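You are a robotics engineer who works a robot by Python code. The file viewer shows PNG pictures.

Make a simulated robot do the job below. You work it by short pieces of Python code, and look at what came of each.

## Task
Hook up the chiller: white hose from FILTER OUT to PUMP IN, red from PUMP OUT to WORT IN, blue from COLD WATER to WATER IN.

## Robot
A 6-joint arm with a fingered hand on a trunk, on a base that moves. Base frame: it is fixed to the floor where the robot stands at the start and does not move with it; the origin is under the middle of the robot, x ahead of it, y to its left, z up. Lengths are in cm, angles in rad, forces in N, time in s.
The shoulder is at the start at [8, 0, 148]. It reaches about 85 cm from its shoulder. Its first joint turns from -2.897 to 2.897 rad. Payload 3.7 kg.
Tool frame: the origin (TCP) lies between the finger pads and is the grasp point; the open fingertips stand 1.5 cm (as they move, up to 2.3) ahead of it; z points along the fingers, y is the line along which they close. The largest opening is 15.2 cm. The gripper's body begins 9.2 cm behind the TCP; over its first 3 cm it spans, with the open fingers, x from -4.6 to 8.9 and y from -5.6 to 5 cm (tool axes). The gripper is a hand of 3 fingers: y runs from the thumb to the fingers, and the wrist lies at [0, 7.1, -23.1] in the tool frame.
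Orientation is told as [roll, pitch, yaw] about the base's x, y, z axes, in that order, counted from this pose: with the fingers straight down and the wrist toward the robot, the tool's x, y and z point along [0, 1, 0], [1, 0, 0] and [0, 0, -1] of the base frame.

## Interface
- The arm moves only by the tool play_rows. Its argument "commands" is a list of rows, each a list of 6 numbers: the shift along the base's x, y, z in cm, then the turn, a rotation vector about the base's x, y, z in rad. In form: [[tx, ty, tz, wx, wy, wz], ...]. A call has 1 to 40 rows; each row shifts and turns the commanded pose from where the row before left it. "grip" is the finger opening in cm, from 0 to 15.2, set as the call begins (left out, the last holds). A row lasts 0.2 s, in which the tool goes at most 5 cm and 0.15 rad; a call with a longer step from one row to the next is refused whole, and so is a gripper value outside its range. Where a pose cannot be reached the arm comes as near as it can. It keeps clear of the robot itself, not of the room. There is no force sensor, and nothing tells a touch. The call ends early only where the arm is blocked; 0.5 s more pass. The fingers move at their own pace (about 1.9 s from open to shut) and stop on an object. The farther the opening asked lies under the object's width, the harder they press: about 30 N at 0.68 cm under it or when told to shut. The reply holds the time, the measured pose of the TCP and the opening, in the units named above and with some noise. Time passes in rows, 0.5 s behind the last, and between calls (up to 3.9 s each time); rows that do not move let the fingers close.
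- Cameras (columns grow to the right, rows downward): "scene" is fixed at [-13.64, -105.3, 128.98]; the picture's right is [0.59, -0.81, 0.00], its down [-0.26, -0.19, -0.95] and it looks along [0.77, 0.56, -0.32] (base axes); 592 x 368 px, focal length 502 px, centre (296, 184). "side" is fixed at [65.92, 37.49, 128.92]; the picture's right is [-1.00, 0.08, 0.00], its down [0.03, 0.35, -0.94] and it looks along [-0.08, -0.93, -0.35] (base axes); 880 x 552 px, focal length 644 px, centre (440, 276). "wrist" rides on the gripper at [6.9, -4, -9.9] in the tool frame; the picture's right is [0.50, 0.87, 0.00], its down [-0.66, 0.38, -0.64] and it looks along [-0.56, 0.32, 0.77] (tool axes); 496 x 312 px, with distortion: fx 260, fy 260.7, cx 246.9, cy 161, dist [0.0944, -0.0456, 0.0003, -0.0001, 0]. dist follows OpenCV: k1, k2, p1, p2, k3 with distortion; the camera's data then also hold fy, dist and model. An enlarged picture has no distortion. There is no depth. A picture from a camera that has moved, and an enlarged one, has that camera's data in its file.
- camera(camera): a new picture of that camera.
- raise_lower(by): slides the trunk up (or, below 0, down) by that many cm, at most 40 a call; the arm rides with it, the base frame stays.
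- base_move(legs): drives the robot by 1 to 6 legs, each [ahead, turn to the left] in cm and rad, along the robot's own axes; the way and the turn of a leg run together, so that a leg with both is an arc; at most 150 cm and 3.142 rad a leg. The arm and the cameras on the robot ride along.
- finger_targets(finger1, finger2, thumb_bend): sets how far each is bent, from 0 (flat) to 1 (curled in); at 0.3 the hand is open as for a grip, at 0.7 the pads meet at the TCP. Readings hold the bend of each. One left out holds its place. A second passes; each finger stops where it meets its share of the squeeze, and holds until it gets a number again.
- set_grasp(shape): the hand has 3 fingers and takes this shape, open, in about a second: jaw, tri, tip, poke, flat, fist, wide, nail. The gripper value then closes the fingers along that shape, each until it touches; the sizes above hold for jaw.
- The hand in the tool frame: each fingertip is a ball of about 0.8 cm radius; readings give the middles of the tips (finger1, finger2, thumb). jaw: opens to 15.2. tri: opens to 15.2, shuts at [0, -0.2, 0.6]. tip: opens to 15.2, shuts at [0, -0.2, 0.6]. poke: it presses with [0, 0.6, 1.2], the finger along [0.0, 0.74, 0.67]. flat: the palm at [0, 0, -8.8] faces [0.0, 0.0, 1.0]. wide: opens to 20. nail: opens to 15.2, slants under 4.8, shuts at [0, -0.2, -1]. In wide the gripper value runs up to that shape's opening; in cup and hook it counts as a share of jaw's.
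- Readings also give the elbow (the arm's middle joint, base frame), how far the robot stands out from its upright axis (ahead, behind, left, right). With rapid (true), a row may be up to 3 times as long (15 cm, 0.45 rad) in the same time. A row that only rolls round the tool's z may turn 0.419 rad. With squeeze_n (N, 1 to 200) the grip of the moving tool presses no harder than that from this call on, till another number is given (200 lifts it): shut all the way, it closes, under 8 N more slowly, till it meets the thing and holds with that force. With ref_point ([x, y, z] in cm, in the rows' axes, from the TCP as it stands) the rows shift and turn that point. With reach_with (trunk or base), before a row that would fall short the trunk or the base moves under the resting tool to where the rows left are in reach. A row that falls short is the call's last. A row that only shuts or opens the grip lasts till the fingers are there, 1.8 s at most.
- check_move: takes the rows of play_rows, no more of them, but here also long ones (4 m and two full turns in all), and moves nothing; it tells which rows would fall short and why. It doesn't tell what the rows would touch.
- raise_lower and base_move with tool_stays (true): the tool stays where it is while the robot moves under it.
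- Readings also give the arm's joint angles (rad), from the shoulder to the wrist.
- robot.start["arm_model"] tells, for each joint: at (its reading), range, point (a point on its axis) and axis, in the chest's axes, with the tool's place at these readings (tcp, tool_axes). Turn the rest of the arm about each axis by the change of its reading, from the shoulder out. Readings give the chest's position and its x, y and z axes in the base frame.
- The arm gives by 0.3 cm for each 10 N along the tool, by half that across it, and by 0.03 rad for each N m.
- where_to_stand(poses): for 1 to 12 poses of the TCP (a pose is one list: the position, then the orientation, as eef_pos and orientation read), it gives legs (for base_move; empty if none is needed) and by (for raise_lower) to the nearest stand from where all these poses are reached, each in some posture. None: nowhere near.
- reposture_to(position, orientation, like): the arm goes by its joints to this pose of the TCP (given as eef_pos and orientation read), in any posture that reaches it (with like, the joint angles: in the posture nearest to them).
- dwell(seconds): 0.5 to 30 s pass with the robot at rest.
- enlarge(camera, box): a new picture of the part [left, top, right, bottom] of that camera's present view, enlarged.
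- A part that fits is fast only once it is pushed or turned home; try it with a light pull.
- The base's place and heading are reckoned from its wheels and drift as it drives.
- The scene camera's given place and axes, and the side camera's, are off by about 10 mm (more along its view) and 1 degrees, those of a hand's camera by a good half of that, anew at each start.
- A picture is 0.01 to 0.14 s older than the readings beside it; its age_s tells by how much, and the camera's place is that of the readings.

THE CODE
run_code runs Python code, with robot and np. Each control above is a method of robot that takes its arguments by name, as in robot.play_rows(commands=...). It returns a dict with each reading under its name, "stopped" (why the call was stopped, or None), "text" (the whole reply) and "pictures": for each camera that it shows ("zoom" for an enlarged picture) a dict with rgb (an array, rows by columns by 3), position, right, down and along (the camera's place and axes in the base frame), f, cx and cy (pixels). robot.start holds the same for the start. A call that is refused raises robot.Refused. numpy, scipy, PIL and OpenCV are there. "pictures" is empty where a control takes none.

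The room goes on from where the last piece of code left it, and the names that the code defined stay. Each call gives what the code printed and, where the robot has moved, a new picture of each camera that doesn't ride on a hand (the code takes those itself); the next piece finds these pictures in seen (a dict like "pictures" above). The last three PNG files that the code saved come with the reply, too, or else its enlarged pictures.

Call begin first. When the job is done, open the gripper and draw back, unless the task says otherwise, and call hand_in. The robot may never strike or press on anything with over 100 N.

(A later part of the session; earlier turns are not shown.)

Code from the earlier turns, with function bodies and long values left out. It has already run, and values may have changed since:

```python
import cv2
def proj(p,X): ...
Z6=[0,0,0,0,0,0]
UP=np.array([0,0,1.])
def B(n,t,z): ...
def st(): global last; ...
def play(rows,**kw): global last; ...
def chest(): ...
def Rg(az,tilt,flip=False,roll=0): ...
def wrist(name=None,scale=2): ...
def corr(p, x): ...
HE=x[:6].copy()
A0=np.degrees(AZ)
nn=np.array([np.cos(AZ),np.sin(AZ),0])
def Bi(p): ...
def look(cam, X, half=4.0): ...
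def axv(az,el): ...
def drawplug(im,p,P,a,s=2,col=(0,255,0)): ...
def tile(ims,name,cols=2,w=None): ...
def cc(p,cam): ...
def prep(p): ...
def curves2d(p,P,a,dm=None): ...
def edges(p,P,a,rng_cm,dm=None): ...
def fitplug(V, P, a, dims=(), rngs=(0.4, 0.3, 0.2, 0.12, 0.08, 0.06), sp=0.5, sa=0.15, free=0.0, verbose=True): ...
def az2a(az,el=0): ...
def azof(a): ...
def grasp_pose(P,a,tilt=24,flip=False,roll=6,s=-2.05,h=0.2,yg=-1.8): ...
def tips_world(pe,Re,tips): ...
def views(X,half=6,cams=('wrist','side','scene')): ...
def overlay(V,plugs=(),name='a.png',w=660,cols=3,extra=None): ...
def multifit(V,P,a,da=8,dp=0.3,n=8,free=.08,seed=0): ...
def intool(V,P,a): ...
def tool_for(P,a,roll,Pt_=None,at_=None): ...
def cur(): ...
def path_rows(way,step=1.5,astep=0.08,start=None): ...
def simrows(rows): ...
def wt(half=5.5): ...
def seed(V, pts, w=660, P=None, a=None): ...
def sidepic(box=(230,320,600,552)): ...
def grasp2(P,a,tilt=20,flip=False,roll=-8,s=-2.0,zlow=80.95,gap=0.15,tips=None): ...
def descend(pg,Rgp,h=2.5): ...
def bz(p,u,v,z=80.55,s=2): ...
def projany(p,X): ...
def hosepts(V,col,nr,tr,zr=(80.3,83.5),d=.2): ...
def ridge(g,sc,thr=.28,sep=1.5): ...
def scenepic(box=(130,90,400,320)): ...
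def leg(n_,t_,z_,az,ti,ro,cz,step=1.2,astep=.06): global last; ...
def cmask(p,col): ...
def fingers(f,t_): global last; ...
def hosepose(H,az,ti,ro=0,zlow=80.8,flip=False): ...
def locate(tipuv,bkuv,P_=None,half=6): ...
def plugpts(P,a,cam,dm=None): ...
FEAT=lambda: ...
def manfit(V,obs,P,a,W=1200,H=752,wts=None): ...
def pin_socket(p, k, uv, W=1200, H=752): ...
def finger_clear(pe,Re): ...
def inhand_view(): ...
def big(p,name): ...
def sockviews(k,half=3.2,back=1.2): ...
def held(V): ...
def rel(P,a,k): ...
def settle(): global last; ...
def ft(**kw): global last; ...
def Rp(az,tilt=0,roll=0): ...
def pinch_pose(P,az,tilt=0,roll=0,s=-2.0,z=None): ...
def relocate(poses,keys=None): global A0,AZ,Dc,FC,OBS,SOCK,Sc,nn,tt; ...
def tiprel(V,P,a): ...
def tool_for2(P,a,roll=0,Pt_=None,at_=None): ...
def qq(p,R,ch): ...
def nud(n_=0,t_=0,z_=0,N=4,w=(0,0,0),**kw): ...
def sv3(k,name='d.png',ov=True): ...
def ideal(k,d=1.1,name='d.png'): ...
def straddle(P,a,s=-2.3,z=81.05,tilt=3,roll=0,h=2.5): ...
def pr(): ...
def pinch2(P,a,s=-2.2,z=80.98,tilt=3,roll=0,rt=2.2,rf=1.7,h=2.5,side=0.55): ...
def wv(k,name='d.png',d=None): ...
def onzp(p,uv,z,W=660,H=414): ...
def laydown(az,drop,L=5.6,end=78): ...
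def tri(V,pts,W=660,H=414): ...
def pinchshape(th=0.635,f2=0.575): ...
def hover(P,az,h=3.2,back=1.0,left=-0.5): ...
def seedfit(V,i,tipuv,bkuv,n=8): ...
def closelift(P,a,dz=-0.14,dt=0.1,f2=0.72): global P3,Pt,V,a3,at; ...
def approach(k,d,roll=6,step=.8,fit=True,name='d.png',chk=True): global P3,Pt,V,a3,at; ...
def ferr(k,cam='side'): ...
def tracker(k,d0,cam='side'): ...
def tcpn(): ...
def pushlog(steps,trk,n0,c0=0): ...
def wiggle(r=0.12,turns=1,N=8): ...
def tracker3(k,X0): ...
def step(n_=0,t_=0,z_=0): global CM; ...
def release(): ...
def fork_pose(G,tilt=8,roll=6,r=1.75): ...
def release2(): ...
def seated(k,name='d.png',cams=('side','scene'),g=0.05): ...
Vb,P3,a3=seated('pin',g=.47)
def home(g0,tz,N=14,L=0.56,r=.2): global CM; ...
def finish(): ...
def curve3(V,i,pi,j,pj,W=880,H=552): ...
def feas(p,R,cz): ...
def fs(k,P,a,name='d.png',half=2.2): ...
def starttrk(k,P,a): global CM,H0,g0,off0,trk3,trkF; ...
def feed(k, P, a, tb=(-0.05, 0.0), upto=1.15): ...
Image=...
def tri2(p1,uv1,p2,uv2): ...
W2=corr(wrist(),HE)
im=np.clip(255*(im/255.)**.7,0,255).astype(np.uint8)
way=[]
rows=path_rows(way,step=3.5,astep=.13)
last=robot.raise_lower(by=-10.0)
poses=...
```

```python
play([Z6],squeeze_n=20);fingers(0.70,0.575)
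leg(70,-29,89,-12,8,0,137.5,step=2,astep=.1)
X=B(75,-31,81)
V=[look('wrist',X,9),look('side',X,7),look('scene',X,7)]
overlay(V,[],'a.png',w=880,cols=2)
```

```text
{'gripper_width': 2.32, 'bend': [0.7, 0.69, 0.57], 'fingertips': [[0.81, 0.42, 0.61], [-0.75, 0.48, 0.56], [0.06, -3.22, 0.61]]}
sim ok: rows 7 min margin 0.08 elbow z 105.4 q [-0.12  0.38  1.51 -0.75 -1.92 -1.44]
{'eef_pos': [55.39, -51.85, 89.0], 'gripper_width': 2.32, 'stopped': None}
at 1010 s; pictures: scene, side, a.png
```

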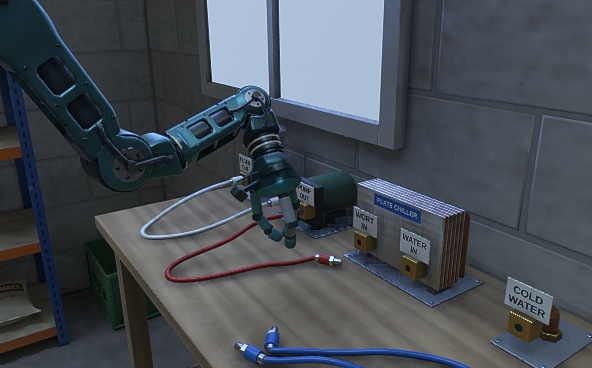

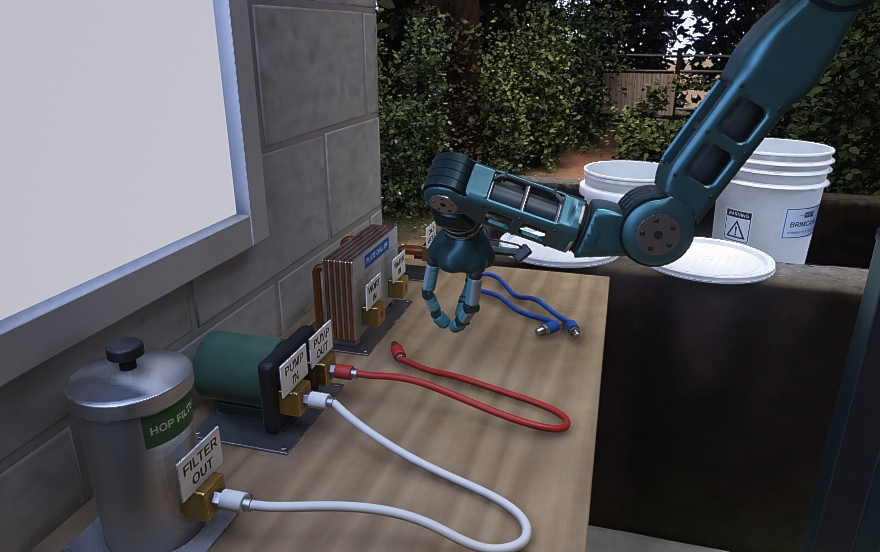

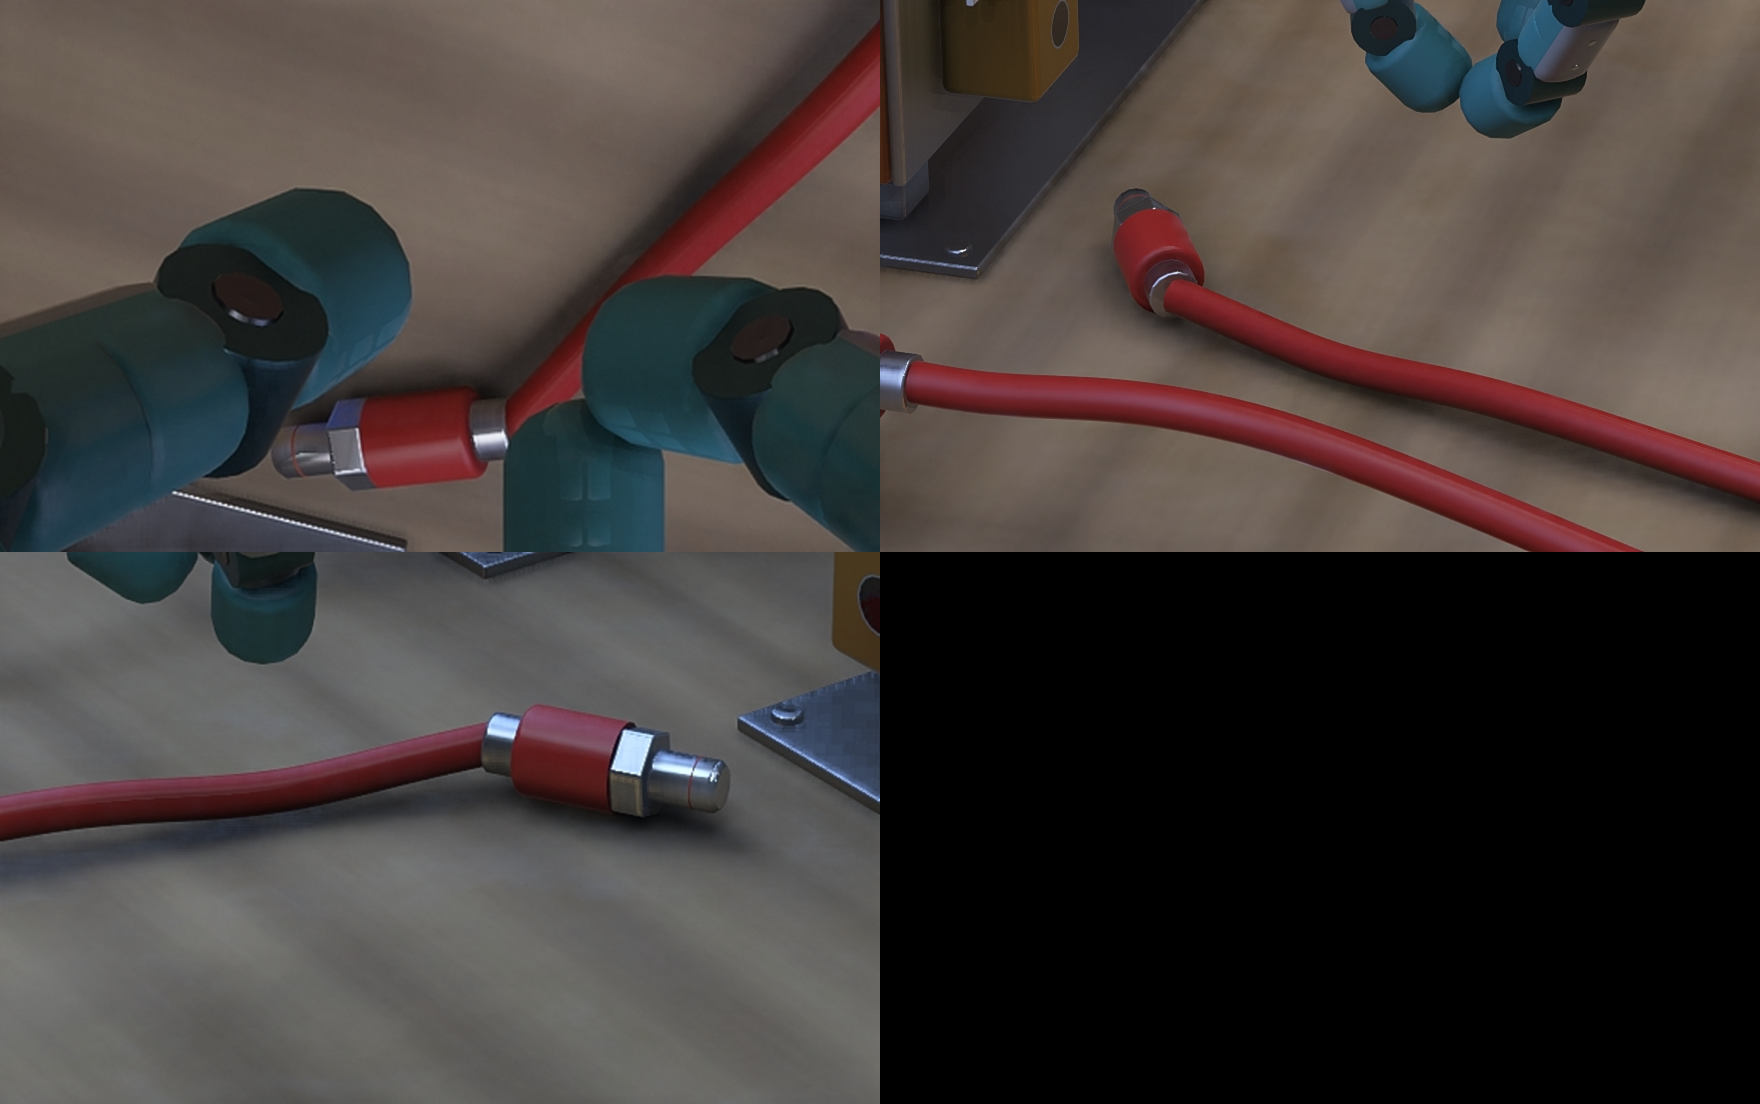

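```python
U=curve3(V,0,[(525,402),(570,352),(660,263),(740,195),(820,120),(865,75)],2,[(0,817),(100,803),(200,798),(280,793),(360,776),(430,757),(482,745)])
U2=curve3(V,1,[(1175,298),(1250,327),(1320,355),(1400,377),(1480,397),(1560,423)],2,[(0,817),(100,803),(200,798),(280,793),(360,776),(430,757),(482,745)])
```

```text
[ 77.72 -28.35  81.04] e 0.01
[ 76.12 -27.84  80.86] e 0.01
[ 73.51 -26.84  80.52] e 0.00
[ 71.41 -26.07  80.68] e 0.00
[ 69.38 -25.49  80.92] e 0.00
[ 68.36 -25.19  80.97] e 0.02
[ 78.25 -28.39  81.18] e 0.23
[ 76.   -27.89  80.89] e 0.01
[ 73.89 -27.27  80.7 ] e 0.01
[ 71.5  -26.46  80.83] e 0.01
[ 69.16 -25.64  81.04] e 0.00
[ 66.94 -25.07  80.94] e 0.28
at 1010 s; pictures: none, as the robot has not moved
```

```python
H=B(72.4,-26.55,80.65)
pg,R=hosepose(H,-14,4,zlow=80.85)
lf=np.cross(UP,az2a(-16))
rows=path_rows([(pg+2.5*UP,R),(pg,R)],step=1.5,astep=.08)
if simrows(rows):
    descend(pg,R,h=2.5)
    play([[*(-lf*0.22),0,0,0]]*2)
    ft(thumb_bend=0.73);settle();print(last['bend'],last['fingertips'],last['gripper_width'])
    nud(0,0,1.5,3)
    last=robot.raise_lower(by=7.5);print(Bi(st()[0]),last['gripper_width'])
    V=views(B(77,-28,86),8);overlay(V,[],'a.png')
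```

```text
[[ 72.1  -24.61  80.85]
 [ 73.62 -24.93  81.01]
 [ 71.94 -28.33  80.9 ]]
sim ok: rows 7 min margin 0.10 elbow z 107.5 q [-0.19  0.56  0.92 -0.66 -1.72 -1.13]
at [ 59.23 -49.1   83.86] err [-0.07 -0.02 -0.16] aerr [0.002, 0.001, -0.001] q [-0.183, 0.541, 0.0, 1.04, -0.67, -1.805, -1.194] chz 137.51
off [ 0.03 -0.12  0.11]
[0.69, 0.7, 0.63] [[0.85, 0.4, 0.73], [-0.81, 0.43, 0.63], [-0.08, -2.58, 0.91]] 1.64
[ 72.58 -25.77  90.28] 1.56
at 1018 s; pictures: scene, side, a.png
```

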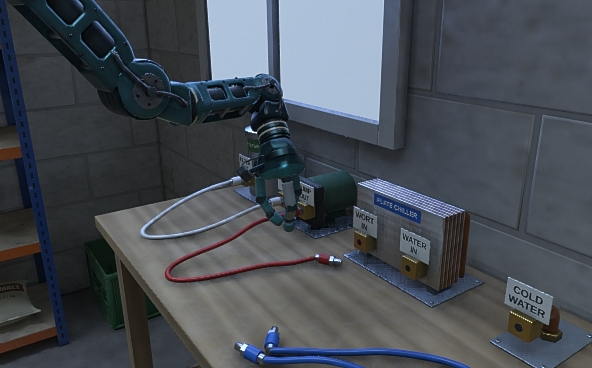

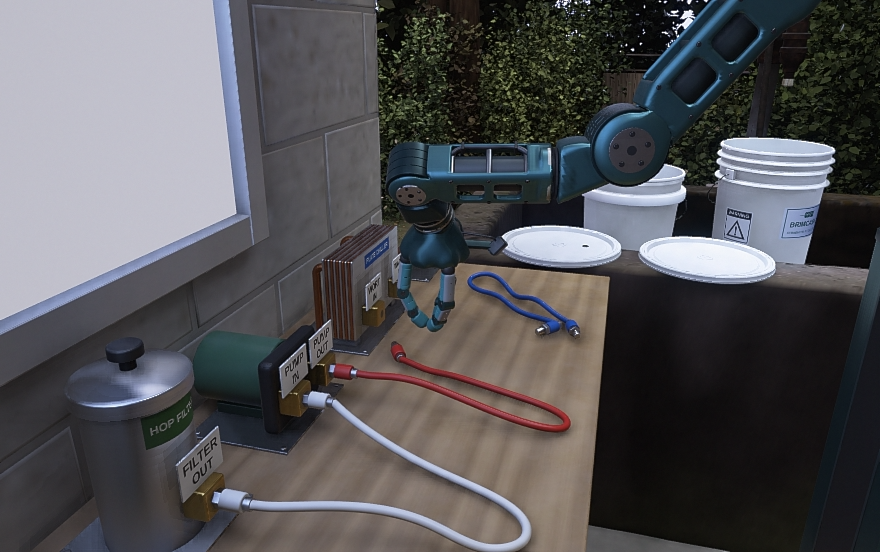

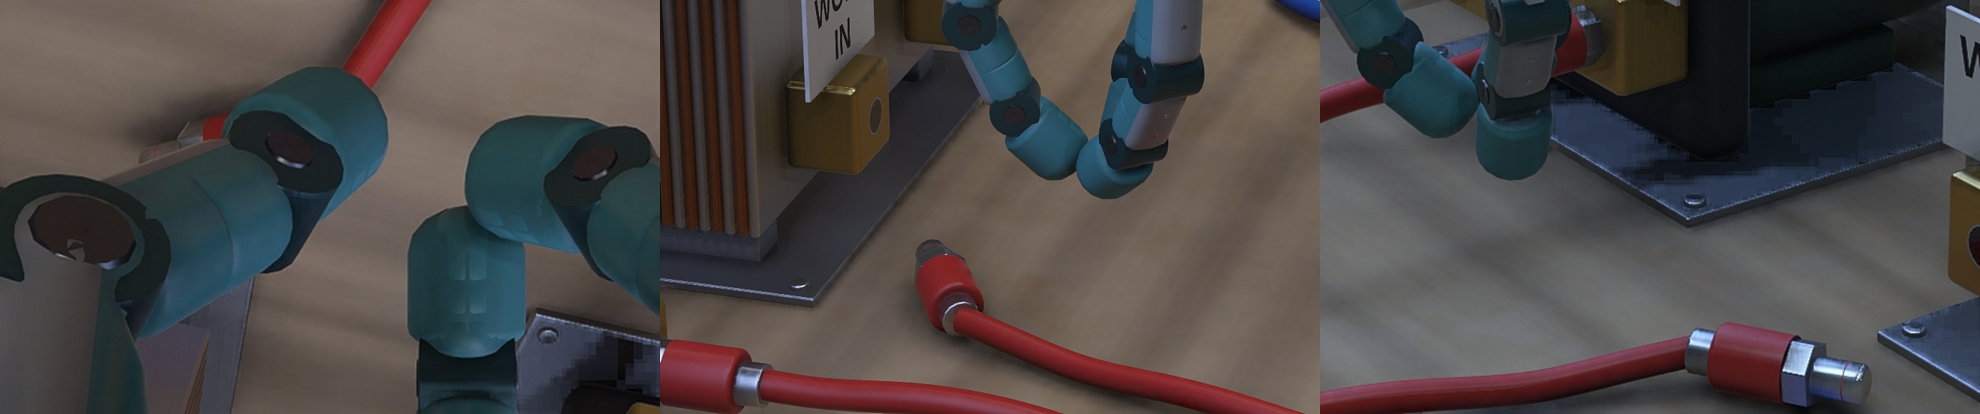

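```python
ft(thumb_bend=0.575);settle()
last=robot.raise_lower(by=-6.0)
pg,R=hosepose(H,-14,3,zlow=80.98)
descend(pg,R,h=2.5)
play([[*(-lf*0.3),0,0,0]]*2)
print(tips_world(*cur(),np.array(last['fingertips'])))
ft(thumb_bend=0.73);settle();print(last['bend'],last['fingertips'],last['gripper_width'])
V=[look('wrist',H,6),look('side',H,3),look('scene',H,3)]
overlay(V,[],'a.png',w=880,cols=2)
```

```text
[[ 72.07 -24.57  80.98]
 [ 73.68 -24.94  81.17]
 [ 71.93 -28.35  81.21]]
at [ 59.49 -49.04  84.13] err [ 0.15 -0.   -0.12] aerr [0.001, 0.003, -0.001] q [-0.182, 0.574, 0.0, 0.932, -0.656, -1.759, -1.159] chz 139.21
off [0.11 0.08 0.02]
[[ 72.1  -25.17  81.09]
 [ 73.71 -25.54  81.28]
 [ 71.96 -28.95  81.32]]
[0.69, 0.69, 0.68] [[0.77, 0.49, 0.69], [-0.76, 0.46, 0.55], [0.01, -1.63, 0.9]] 0.81
at 1026 s; pictures: scene, side, a.png
```

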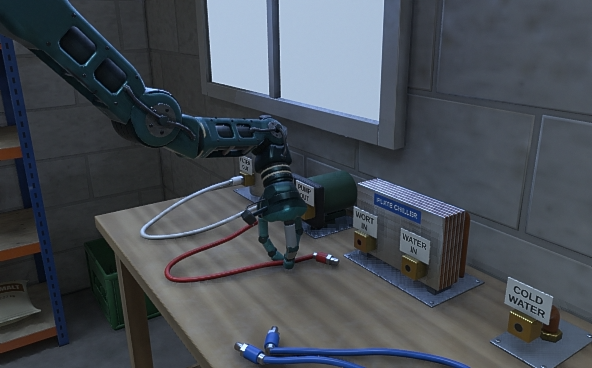

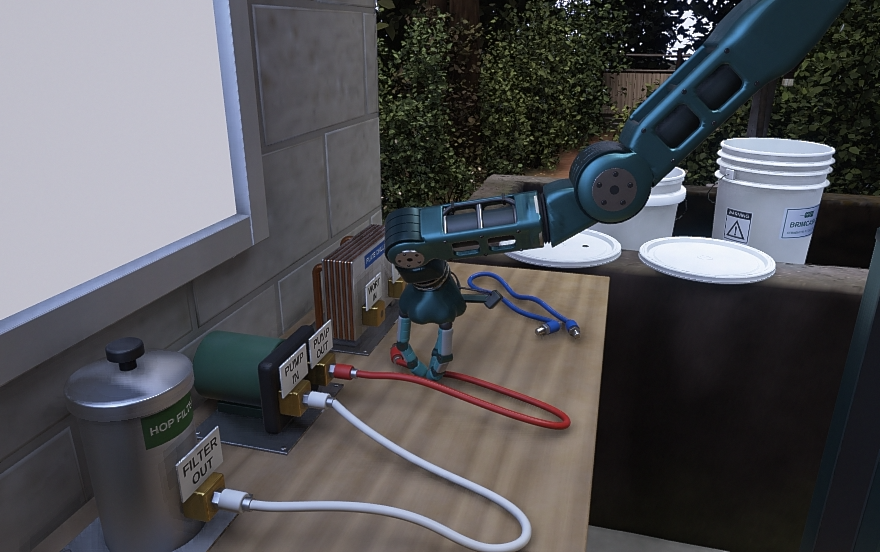

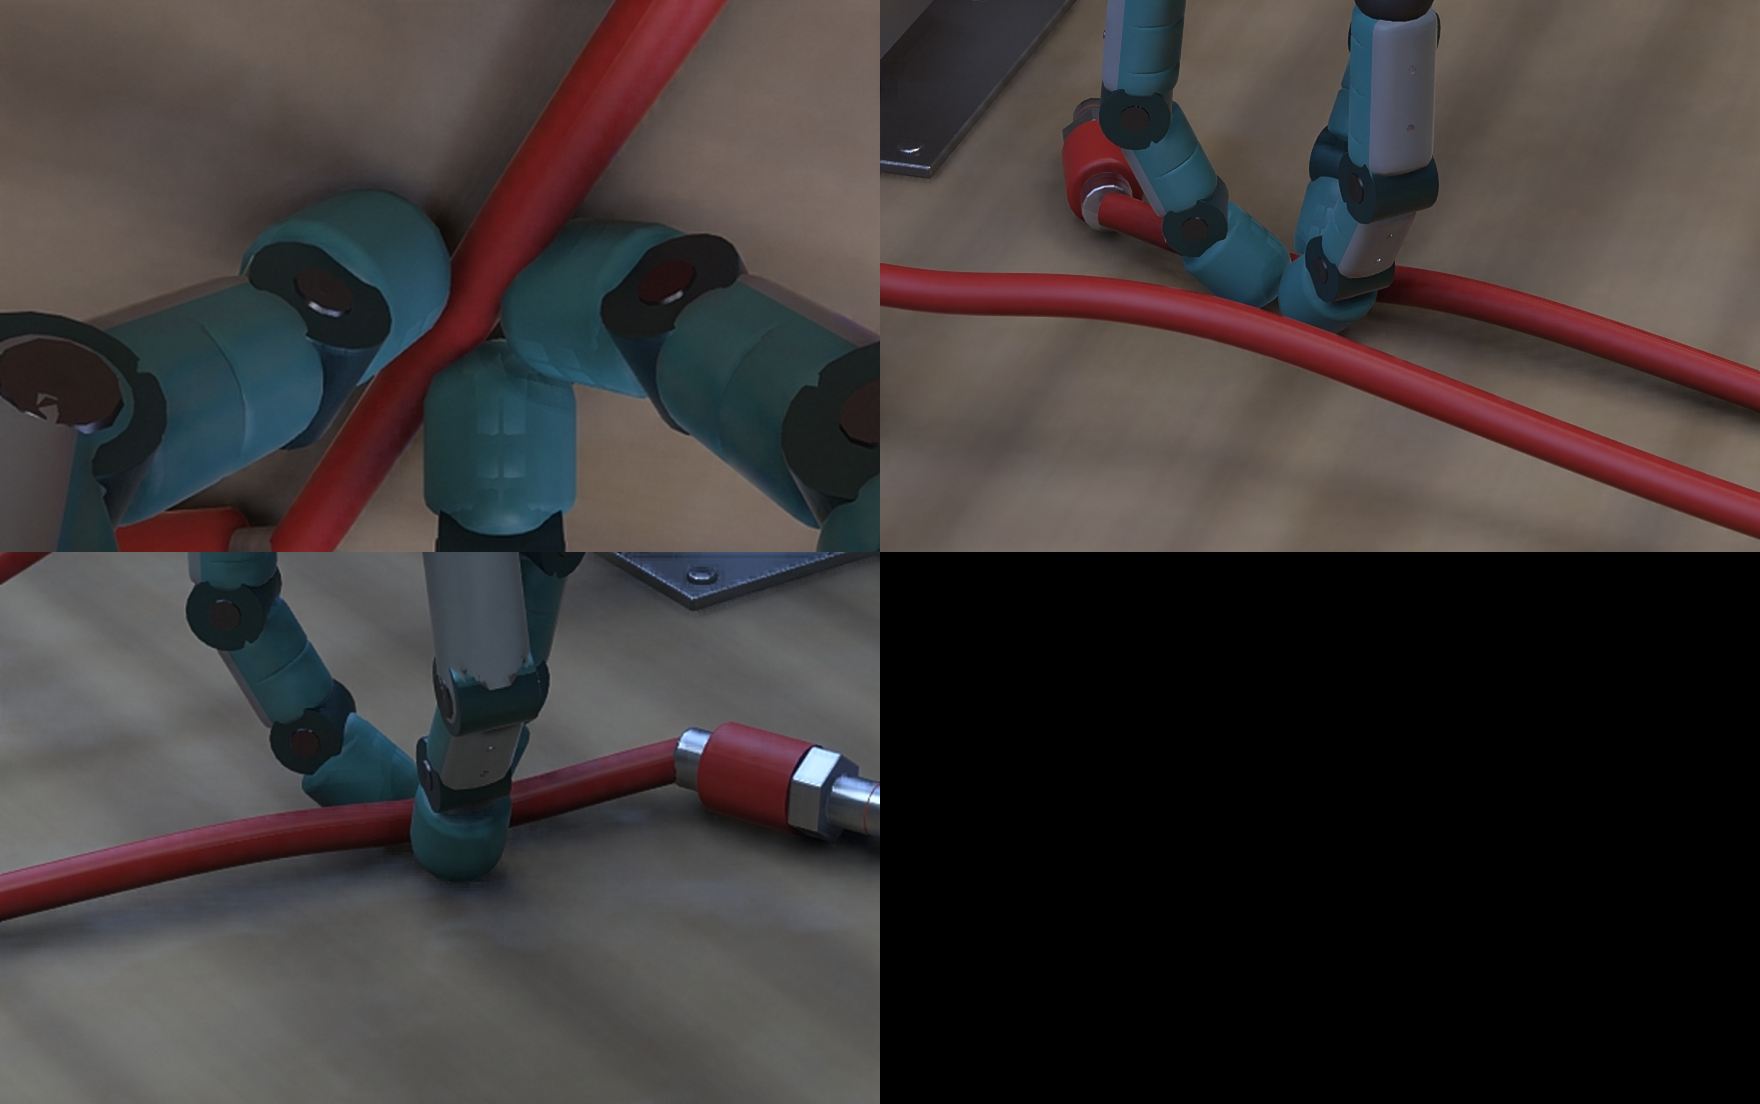

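```python
nud(0,0,1.5,3);print(last['gripper_width'])
if last['gripper_width']>0.55:
    last=robot.raise_lower(by=6.5);print(Bi(st()[0]),last['gripper_width'],chest())
    rows=path_rows([(B(73.3,-33,90.3),Rg(A0+0,5))],step=.8,astep=.04)
    if simrows(rows):play(rows)
    last=robot.dwell(seconds=1.5);print(last['gripper_width'])
V=views(B(78,-34,86),8);overlay(V,[],'a.png')
```

```text
0.81
[ 72.58 -25.69  89.69] 0.82 (8.3, -31.85, np.float64(-0.34967660697242386), 145.55)
sim ok: rows 10 min margin 0.29 elbow z 116.4 q [-0.02  0.45  1.13 -0.7  -1.53 -1.5 ]
0.81
at 1032 s; pictures: scene, side, a.png
```

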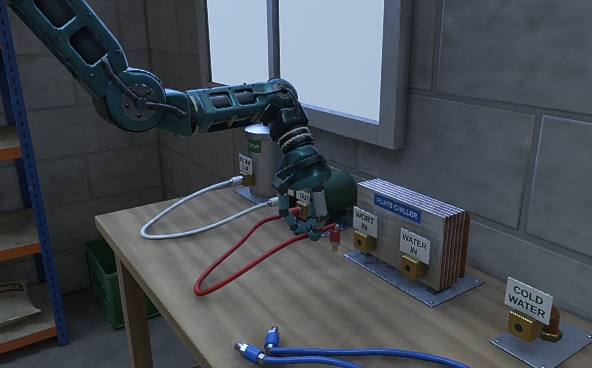

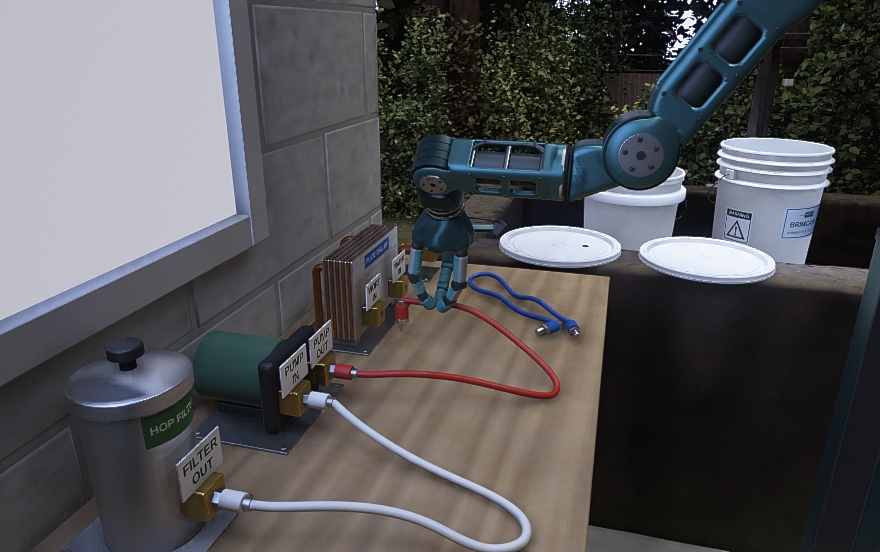

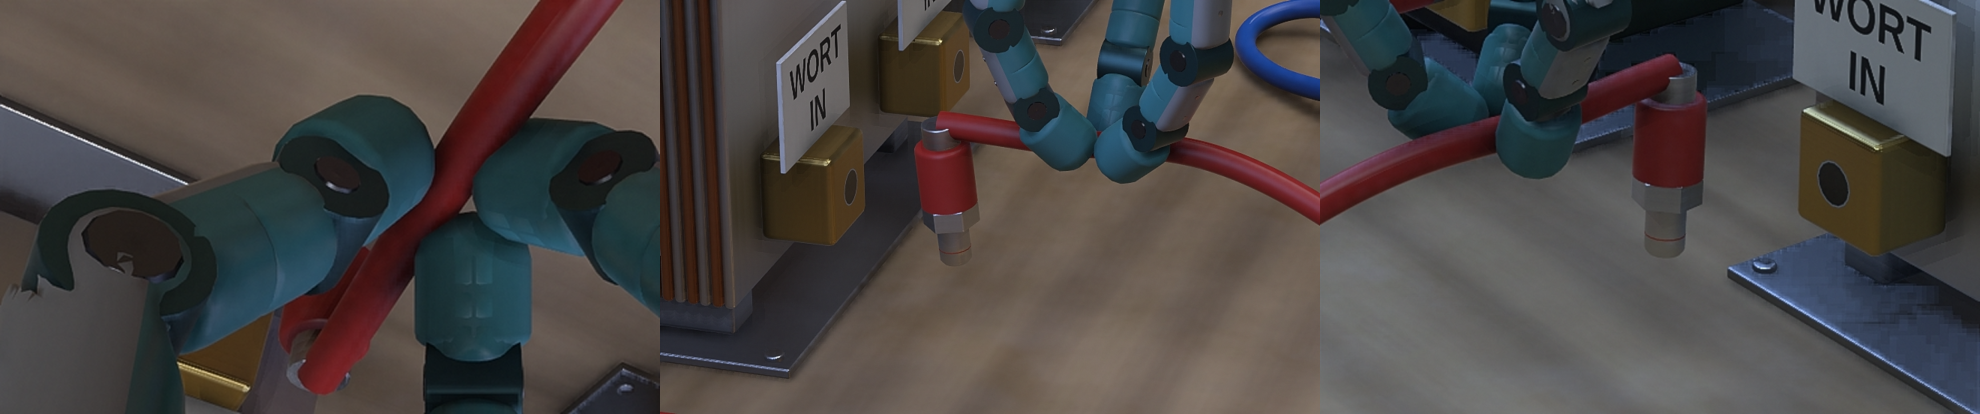

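```python
T=tri(V,[(1,(956,258)),(2,(1665,250))]);print(Bi(T))
last=robot.raise_lower(by=-6.0,tool_stays=True)
nud(79.6-Bi(T)[0],0,0,2)
rows=laydown(0,T[2]-80.1+0.1,end=72)
if simrows(rows):
    play(rows);tw=tips_world(*cur(),np.array(last['fingertips']));print(tw)
    dz=min(0,81.3-tw[:,2].min());nud(0.2,0,max(dz,-.8),2)
    ft(thumb_bend=0.55);nud(0,.4,0,2);nud(0,0,4.5,4)
    pinchshape()
    V=views(B(76.5,-35,81),7,('side','scene'));overlay(V,[],'a.png')
```

```text
[ 79.12 -33.36  84.07]
sim ok: rows 11 min margin 0.36 elbow z 108.3 q [-0.02  0.31  1.29 -0.7  -1.54 -1.51]
[[ 67.82 -32.39  81.63]
 [ 69.44 -32.37  81.71]
 [ 68.61 -34.5   81.48]]
bend [0.04, 0.57, 0.63] f2 r 3.41 z 0.59  th r 2.18 z 0.59  gap 4.91 [[-2.95, 1.72, 0.59], [0.03, -2.18, 0.59]]
at 1047 s; pictures: scene, side, a.png
```

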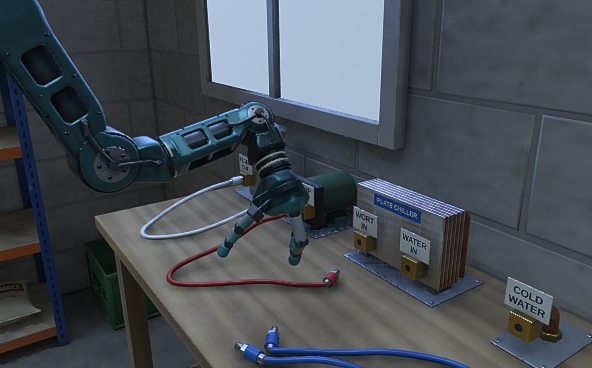

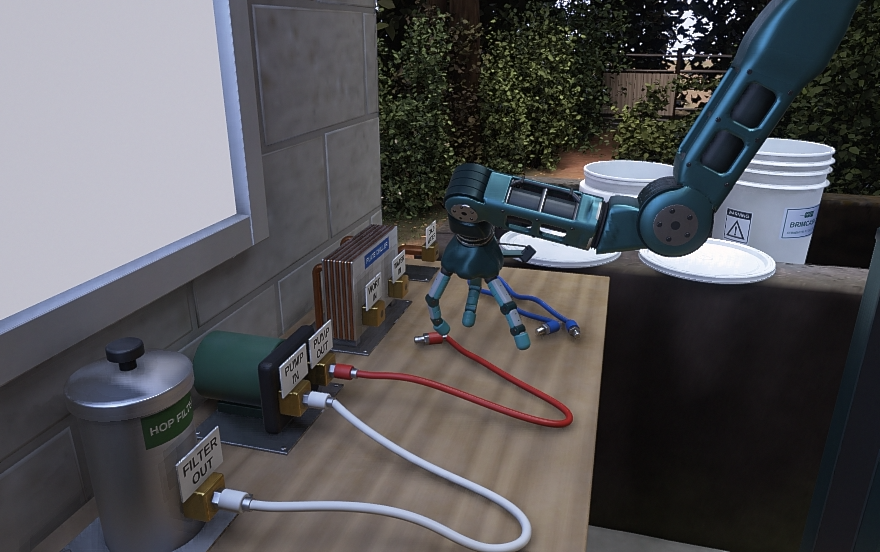

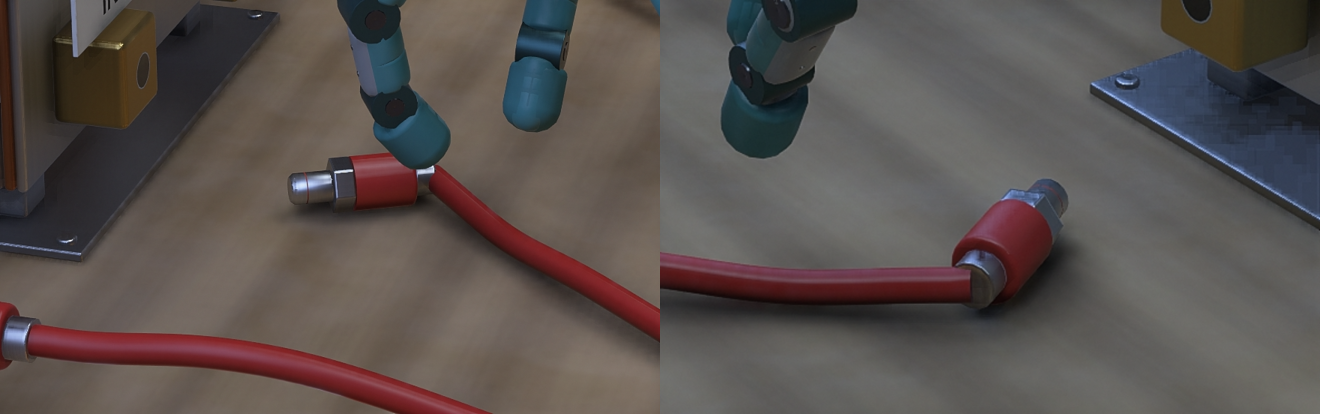

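```python
P2,a2=seedfit(V,0,(290,189),(433,178))
if hover(P2,azof(a2)-A0):
    V=views(P2-1.2*a2,5.5)
    P2,a2=multifit(V,P2,a2,da=4,dp=.2,n=8)
    overlay(V,[(P2,a2)],'a.png')
```

```text
score 132.5 P [ 76.91 -36.37  81.11] az 28.1 el 0.8 n [78, 89] off [-0.02, -0.07, -0.07, 0.04] {}
sim ok: rows 10 min margin 0.34 elbow z 108.2 q [ 0.26  0.36  1.31 -0.18 -1.04 -2.67]
score 109.1 P [ 76.89 -36.37  81.17] az 29.0 el 0.9 n [22, 79, 44] off [0.02, 0.02, -0.02, -0.02, -0.03, 0.03] {}
at 1050 s; pictures: scene, side, a.png
```

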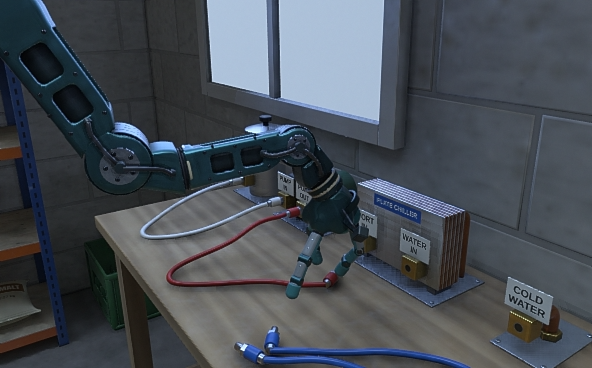

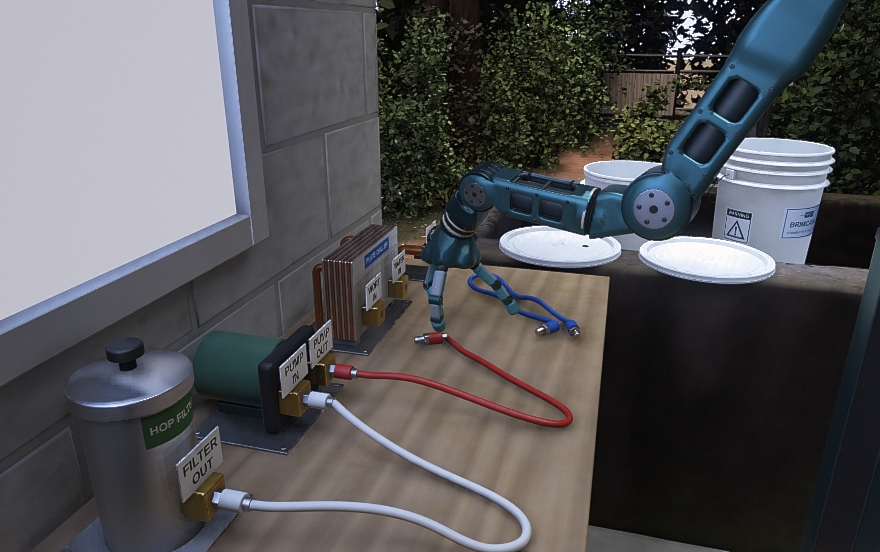

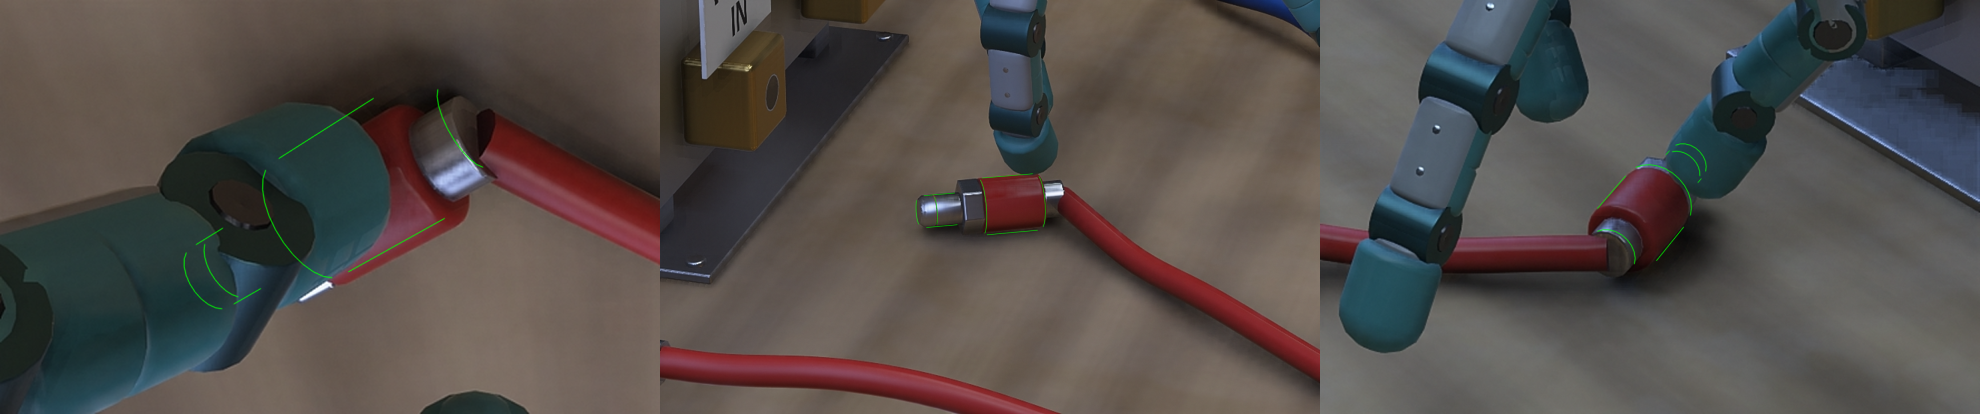

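```python
P2b=P2+0.15*np.cross(UP,a2)
r_=pinch2(P2b,a2,s=-2.45,z=81.17,tilt=5,roll=6,rt=2.15,rf=1.75)
if r_ is not None:closelift(P2b,a2)
```

```text
sim ok: rows 1 min margin 0.30 elbow z 109.3 q [ 0.26  0.38  1.25 -0.14 -0.99 -2.71]
dz -3.4 off [-0.11 -0.01  0.06]
[[ 63.34 -42.65  82.02]
 [ 73.86 -34.32  81.63]
 [ 75.31 -38.81  81.02]]
bend [0.04, 0.68, 0.63] f2 r 1.10 z 0.68  th r 2.44 z 0.76  gap 3.18 [[-0.92, 0.6, 0.68], [0.0, -2.44, 0.76]]
bend [0.04, 0.67, 0.65] f2 r 1.35 z 0.81  th r 2.36 z 0.78  gap 3.29 [[-1.16, 0.69, 0.81], [0.06, -2.36, 0.78]]
[[ 63.44 -42.63  82.24]
 [ 73.81 -36.32  81.42]
 [ 75.64 -39.04  81.16]]
bend [0.04, 0.69, 0.59] f2 r 1.06 z 0.68  th r 2.51 z 0.32  gap 3.19 [[-0.92, 0.52, 0.68], [0.02, -2.51, 0.32]]
score 122.0 P [ 76.65 -36.19  82.24] az 33.7 el -0.5 n [44, 58, 53] off [-0.02, 0.04, 0.01, -0.07, -0.06, 0.03] {}
in tool [-2.79 -1.7   0.89] [-0.921, -0.374, 0.108]
  s -14.55 lat 2.11 up 0.71  r 2.22
  s -2.58 lat 1.35 up 0.07  r 1.35
  s -2.35 lat -1.83 up 0.15  r 1.84
at 1057 s; pictures: scene, side, a.png
```

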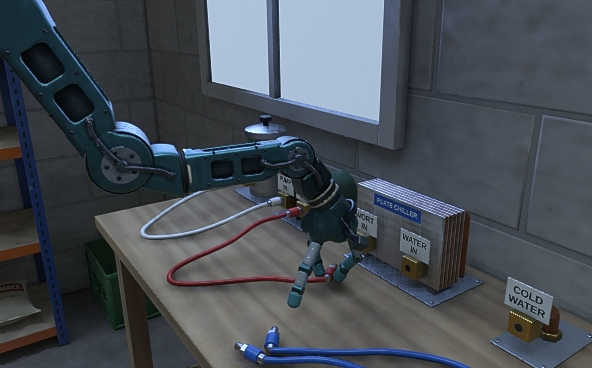

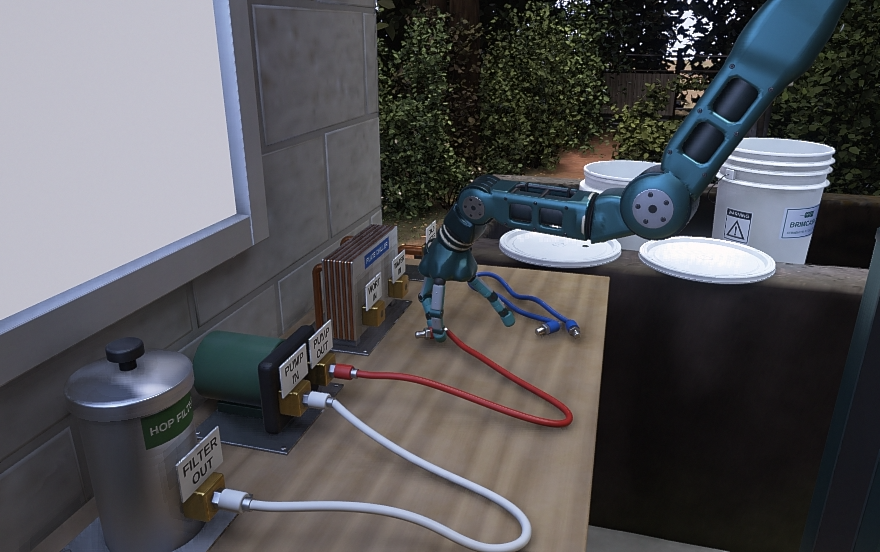

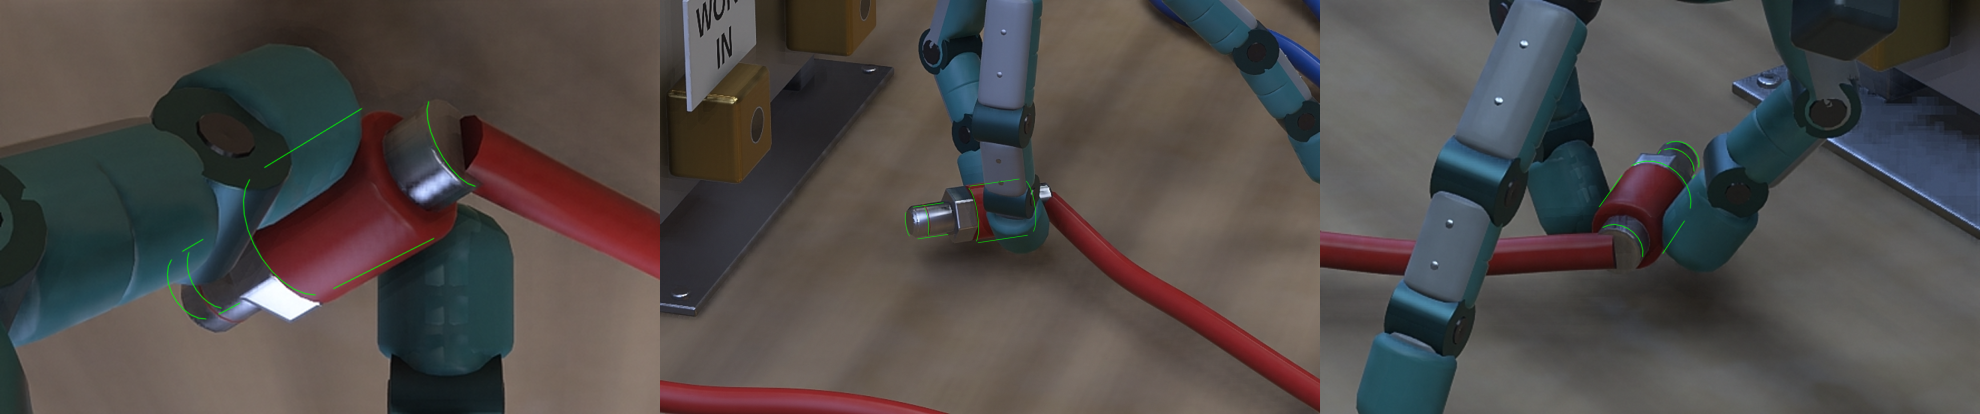

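```python
k='wort'
nud(0,0,2,3)
last=robot.raise_lower(by=-4.0,tool_stays=True);pr()
approach(k,5.0,name='a.png')
print(simrows([[*(nn*.5),0,0,0]]*13))
```

```text
bend [0.04, 0.65, 0.62] f2 r 1.54 z 0.83  th r 2.06 z 0.48  gap 3.15 [[-1.33, 0.77, 0.83], [0.0, -2.06, 0.48]]
sim ok: rows 25 min margin 0.33 elbow z 104.9 q [ 0.09  0.6   1.11 -0.53 -1.31 -1.95]
bend [0.04, 0.65, 0.62] f2 r 1.54 z 0.83  th r 2.06 z 0.48  gap 3.15 [[-1.33, 0.77, 0.83], [0.0, -2.06, 0.48]]
score 97.3 P [ 78.98 -35.3   85.54] az -2.3 el 1.4 n [43, 47, 29] off [-0.07, 0.04, 0.07, -0.06, -0.1, 0.05] {}
nut [-4.9  -0.11 -0.09] tip [-3.3  -0.18 -0.05] az -2.3 el 1.4
in tool [-2.77 -1.55  0.81] [-0.907, -0.413, 0.081]
sim ok: rows 13 min margin 0.60 elbow z 106.3 q [ 0.09  0.66  0.99 -0.53 -1.26 -1.92]
True
at 1062 s; pictures: scene, side, a.png
```

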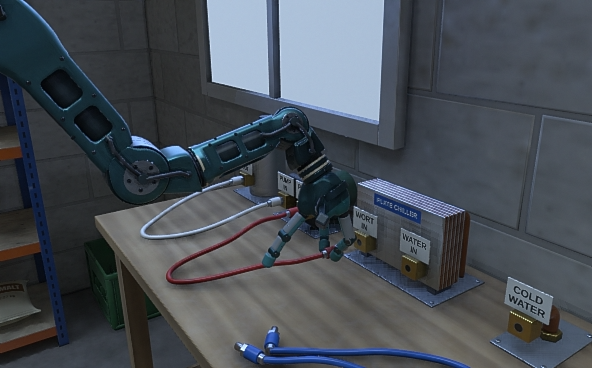

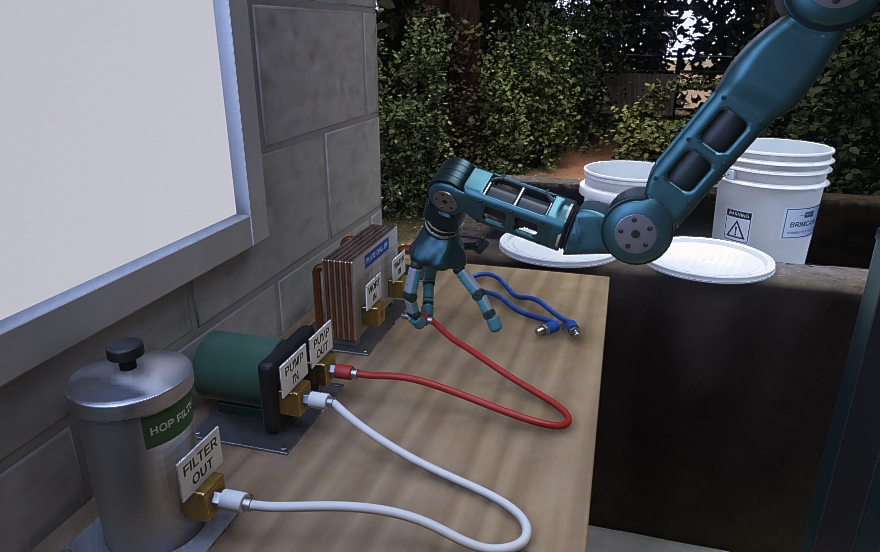

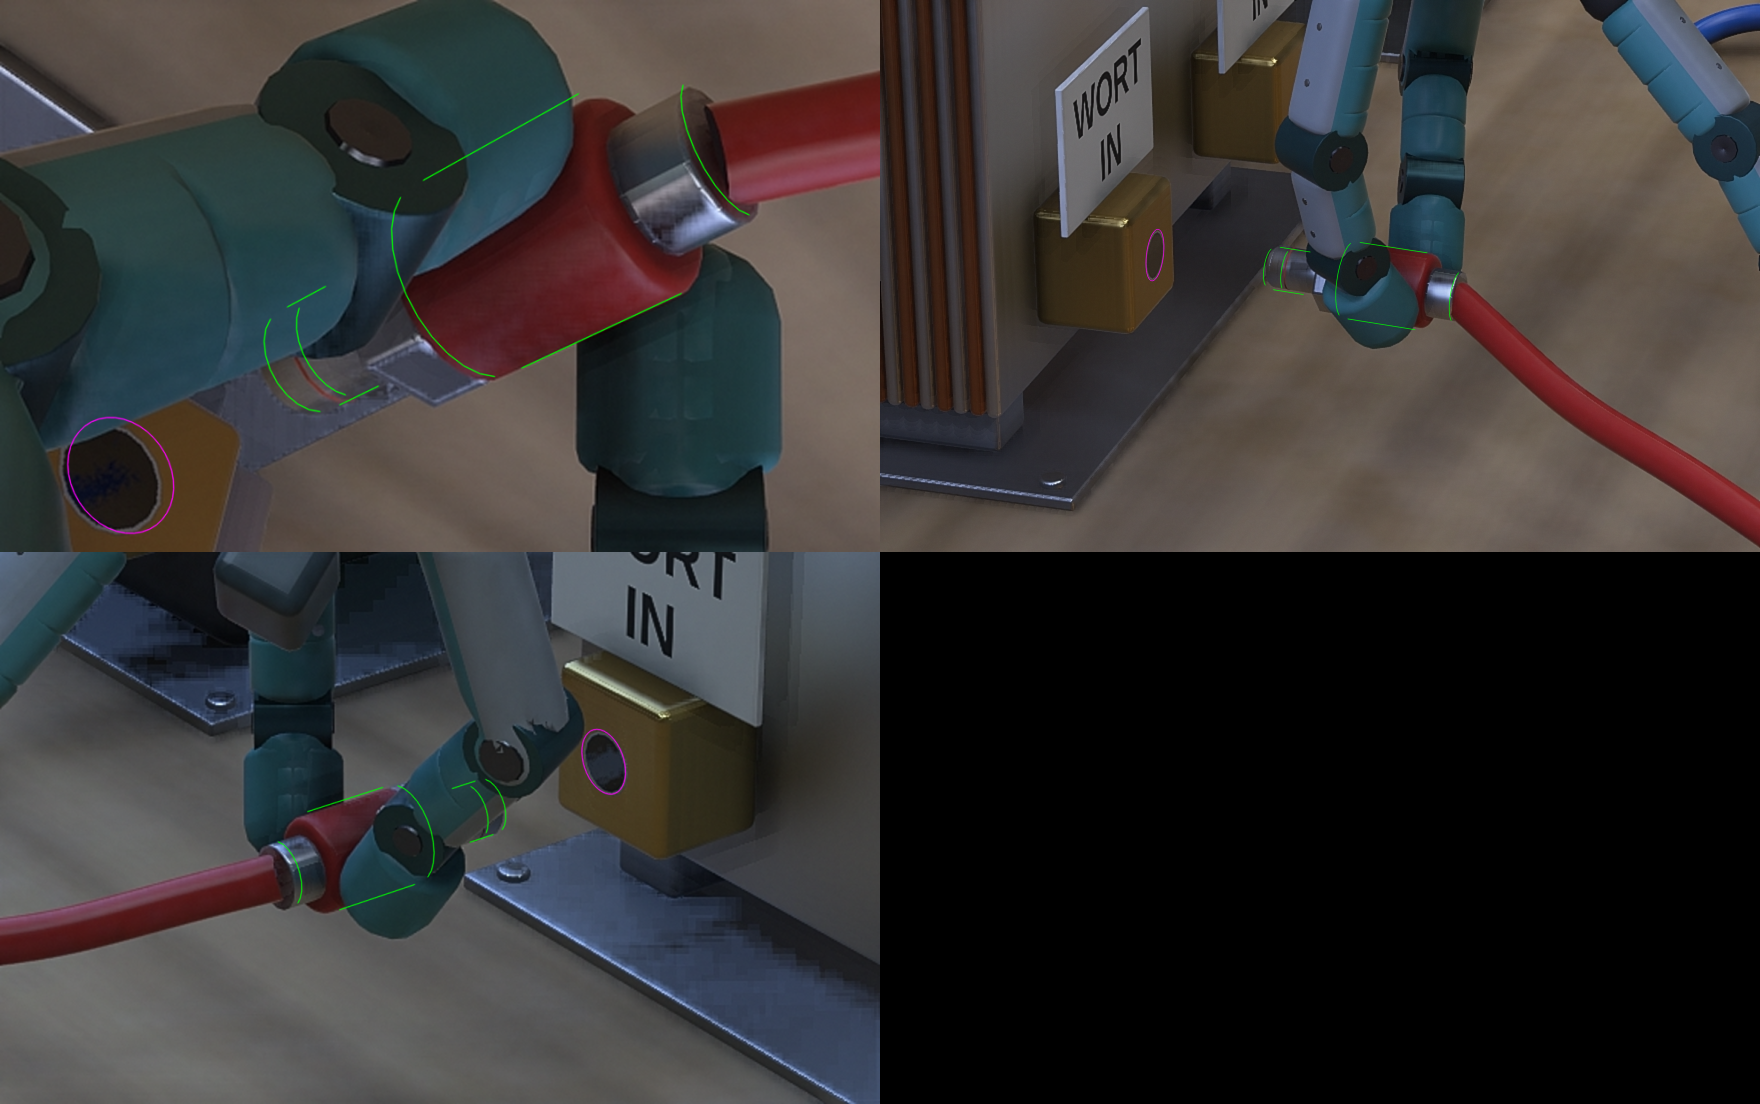

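```python
approach(k,2.35,step=.6,name='a.png')
P4,a4=fs(k,P3,a3)
```

```text
sim ok: rows 10 min margin 0.60 elbow z 106.4 q [ 0.09  0.61  1.08 -0.52 -1.3  -1.99]
bend [0.04, 0.65, 0.62] f2 r 1.54 z 0.83  th r 2.06 z 0.48  gap 3.15 [[-1.33, 0.77, 0.83], [0.0, -2.06, 0.48]]
score 92.8 P [ 81.45 -35.07  85.66] az -0.9 el 0.4 n [44, 47, 25] off [0.0, 0.07, -0.04, -0.04, -0.02, 0.09] {}
nut [-2.43  0.12  0.03] tip [-0.83  0.09  0.04] az -0.9 el 0.4
in tool [-2.85 -1.6   0.9 ] [-0.903, -0.424, 0.074]
score 66.4 P [ 81.53 -35.17  85.62] az 0.3 el 0.6 n [46, 29] off [-0.02, -0.04, -0.06, 0.02] {}
nut [-2.35  0.01 -0.01] tip [-0.75  0.02  0.01] az 0.3 el 0.6
at 1064 s; pictures: scene, side, a.png, d.png
```

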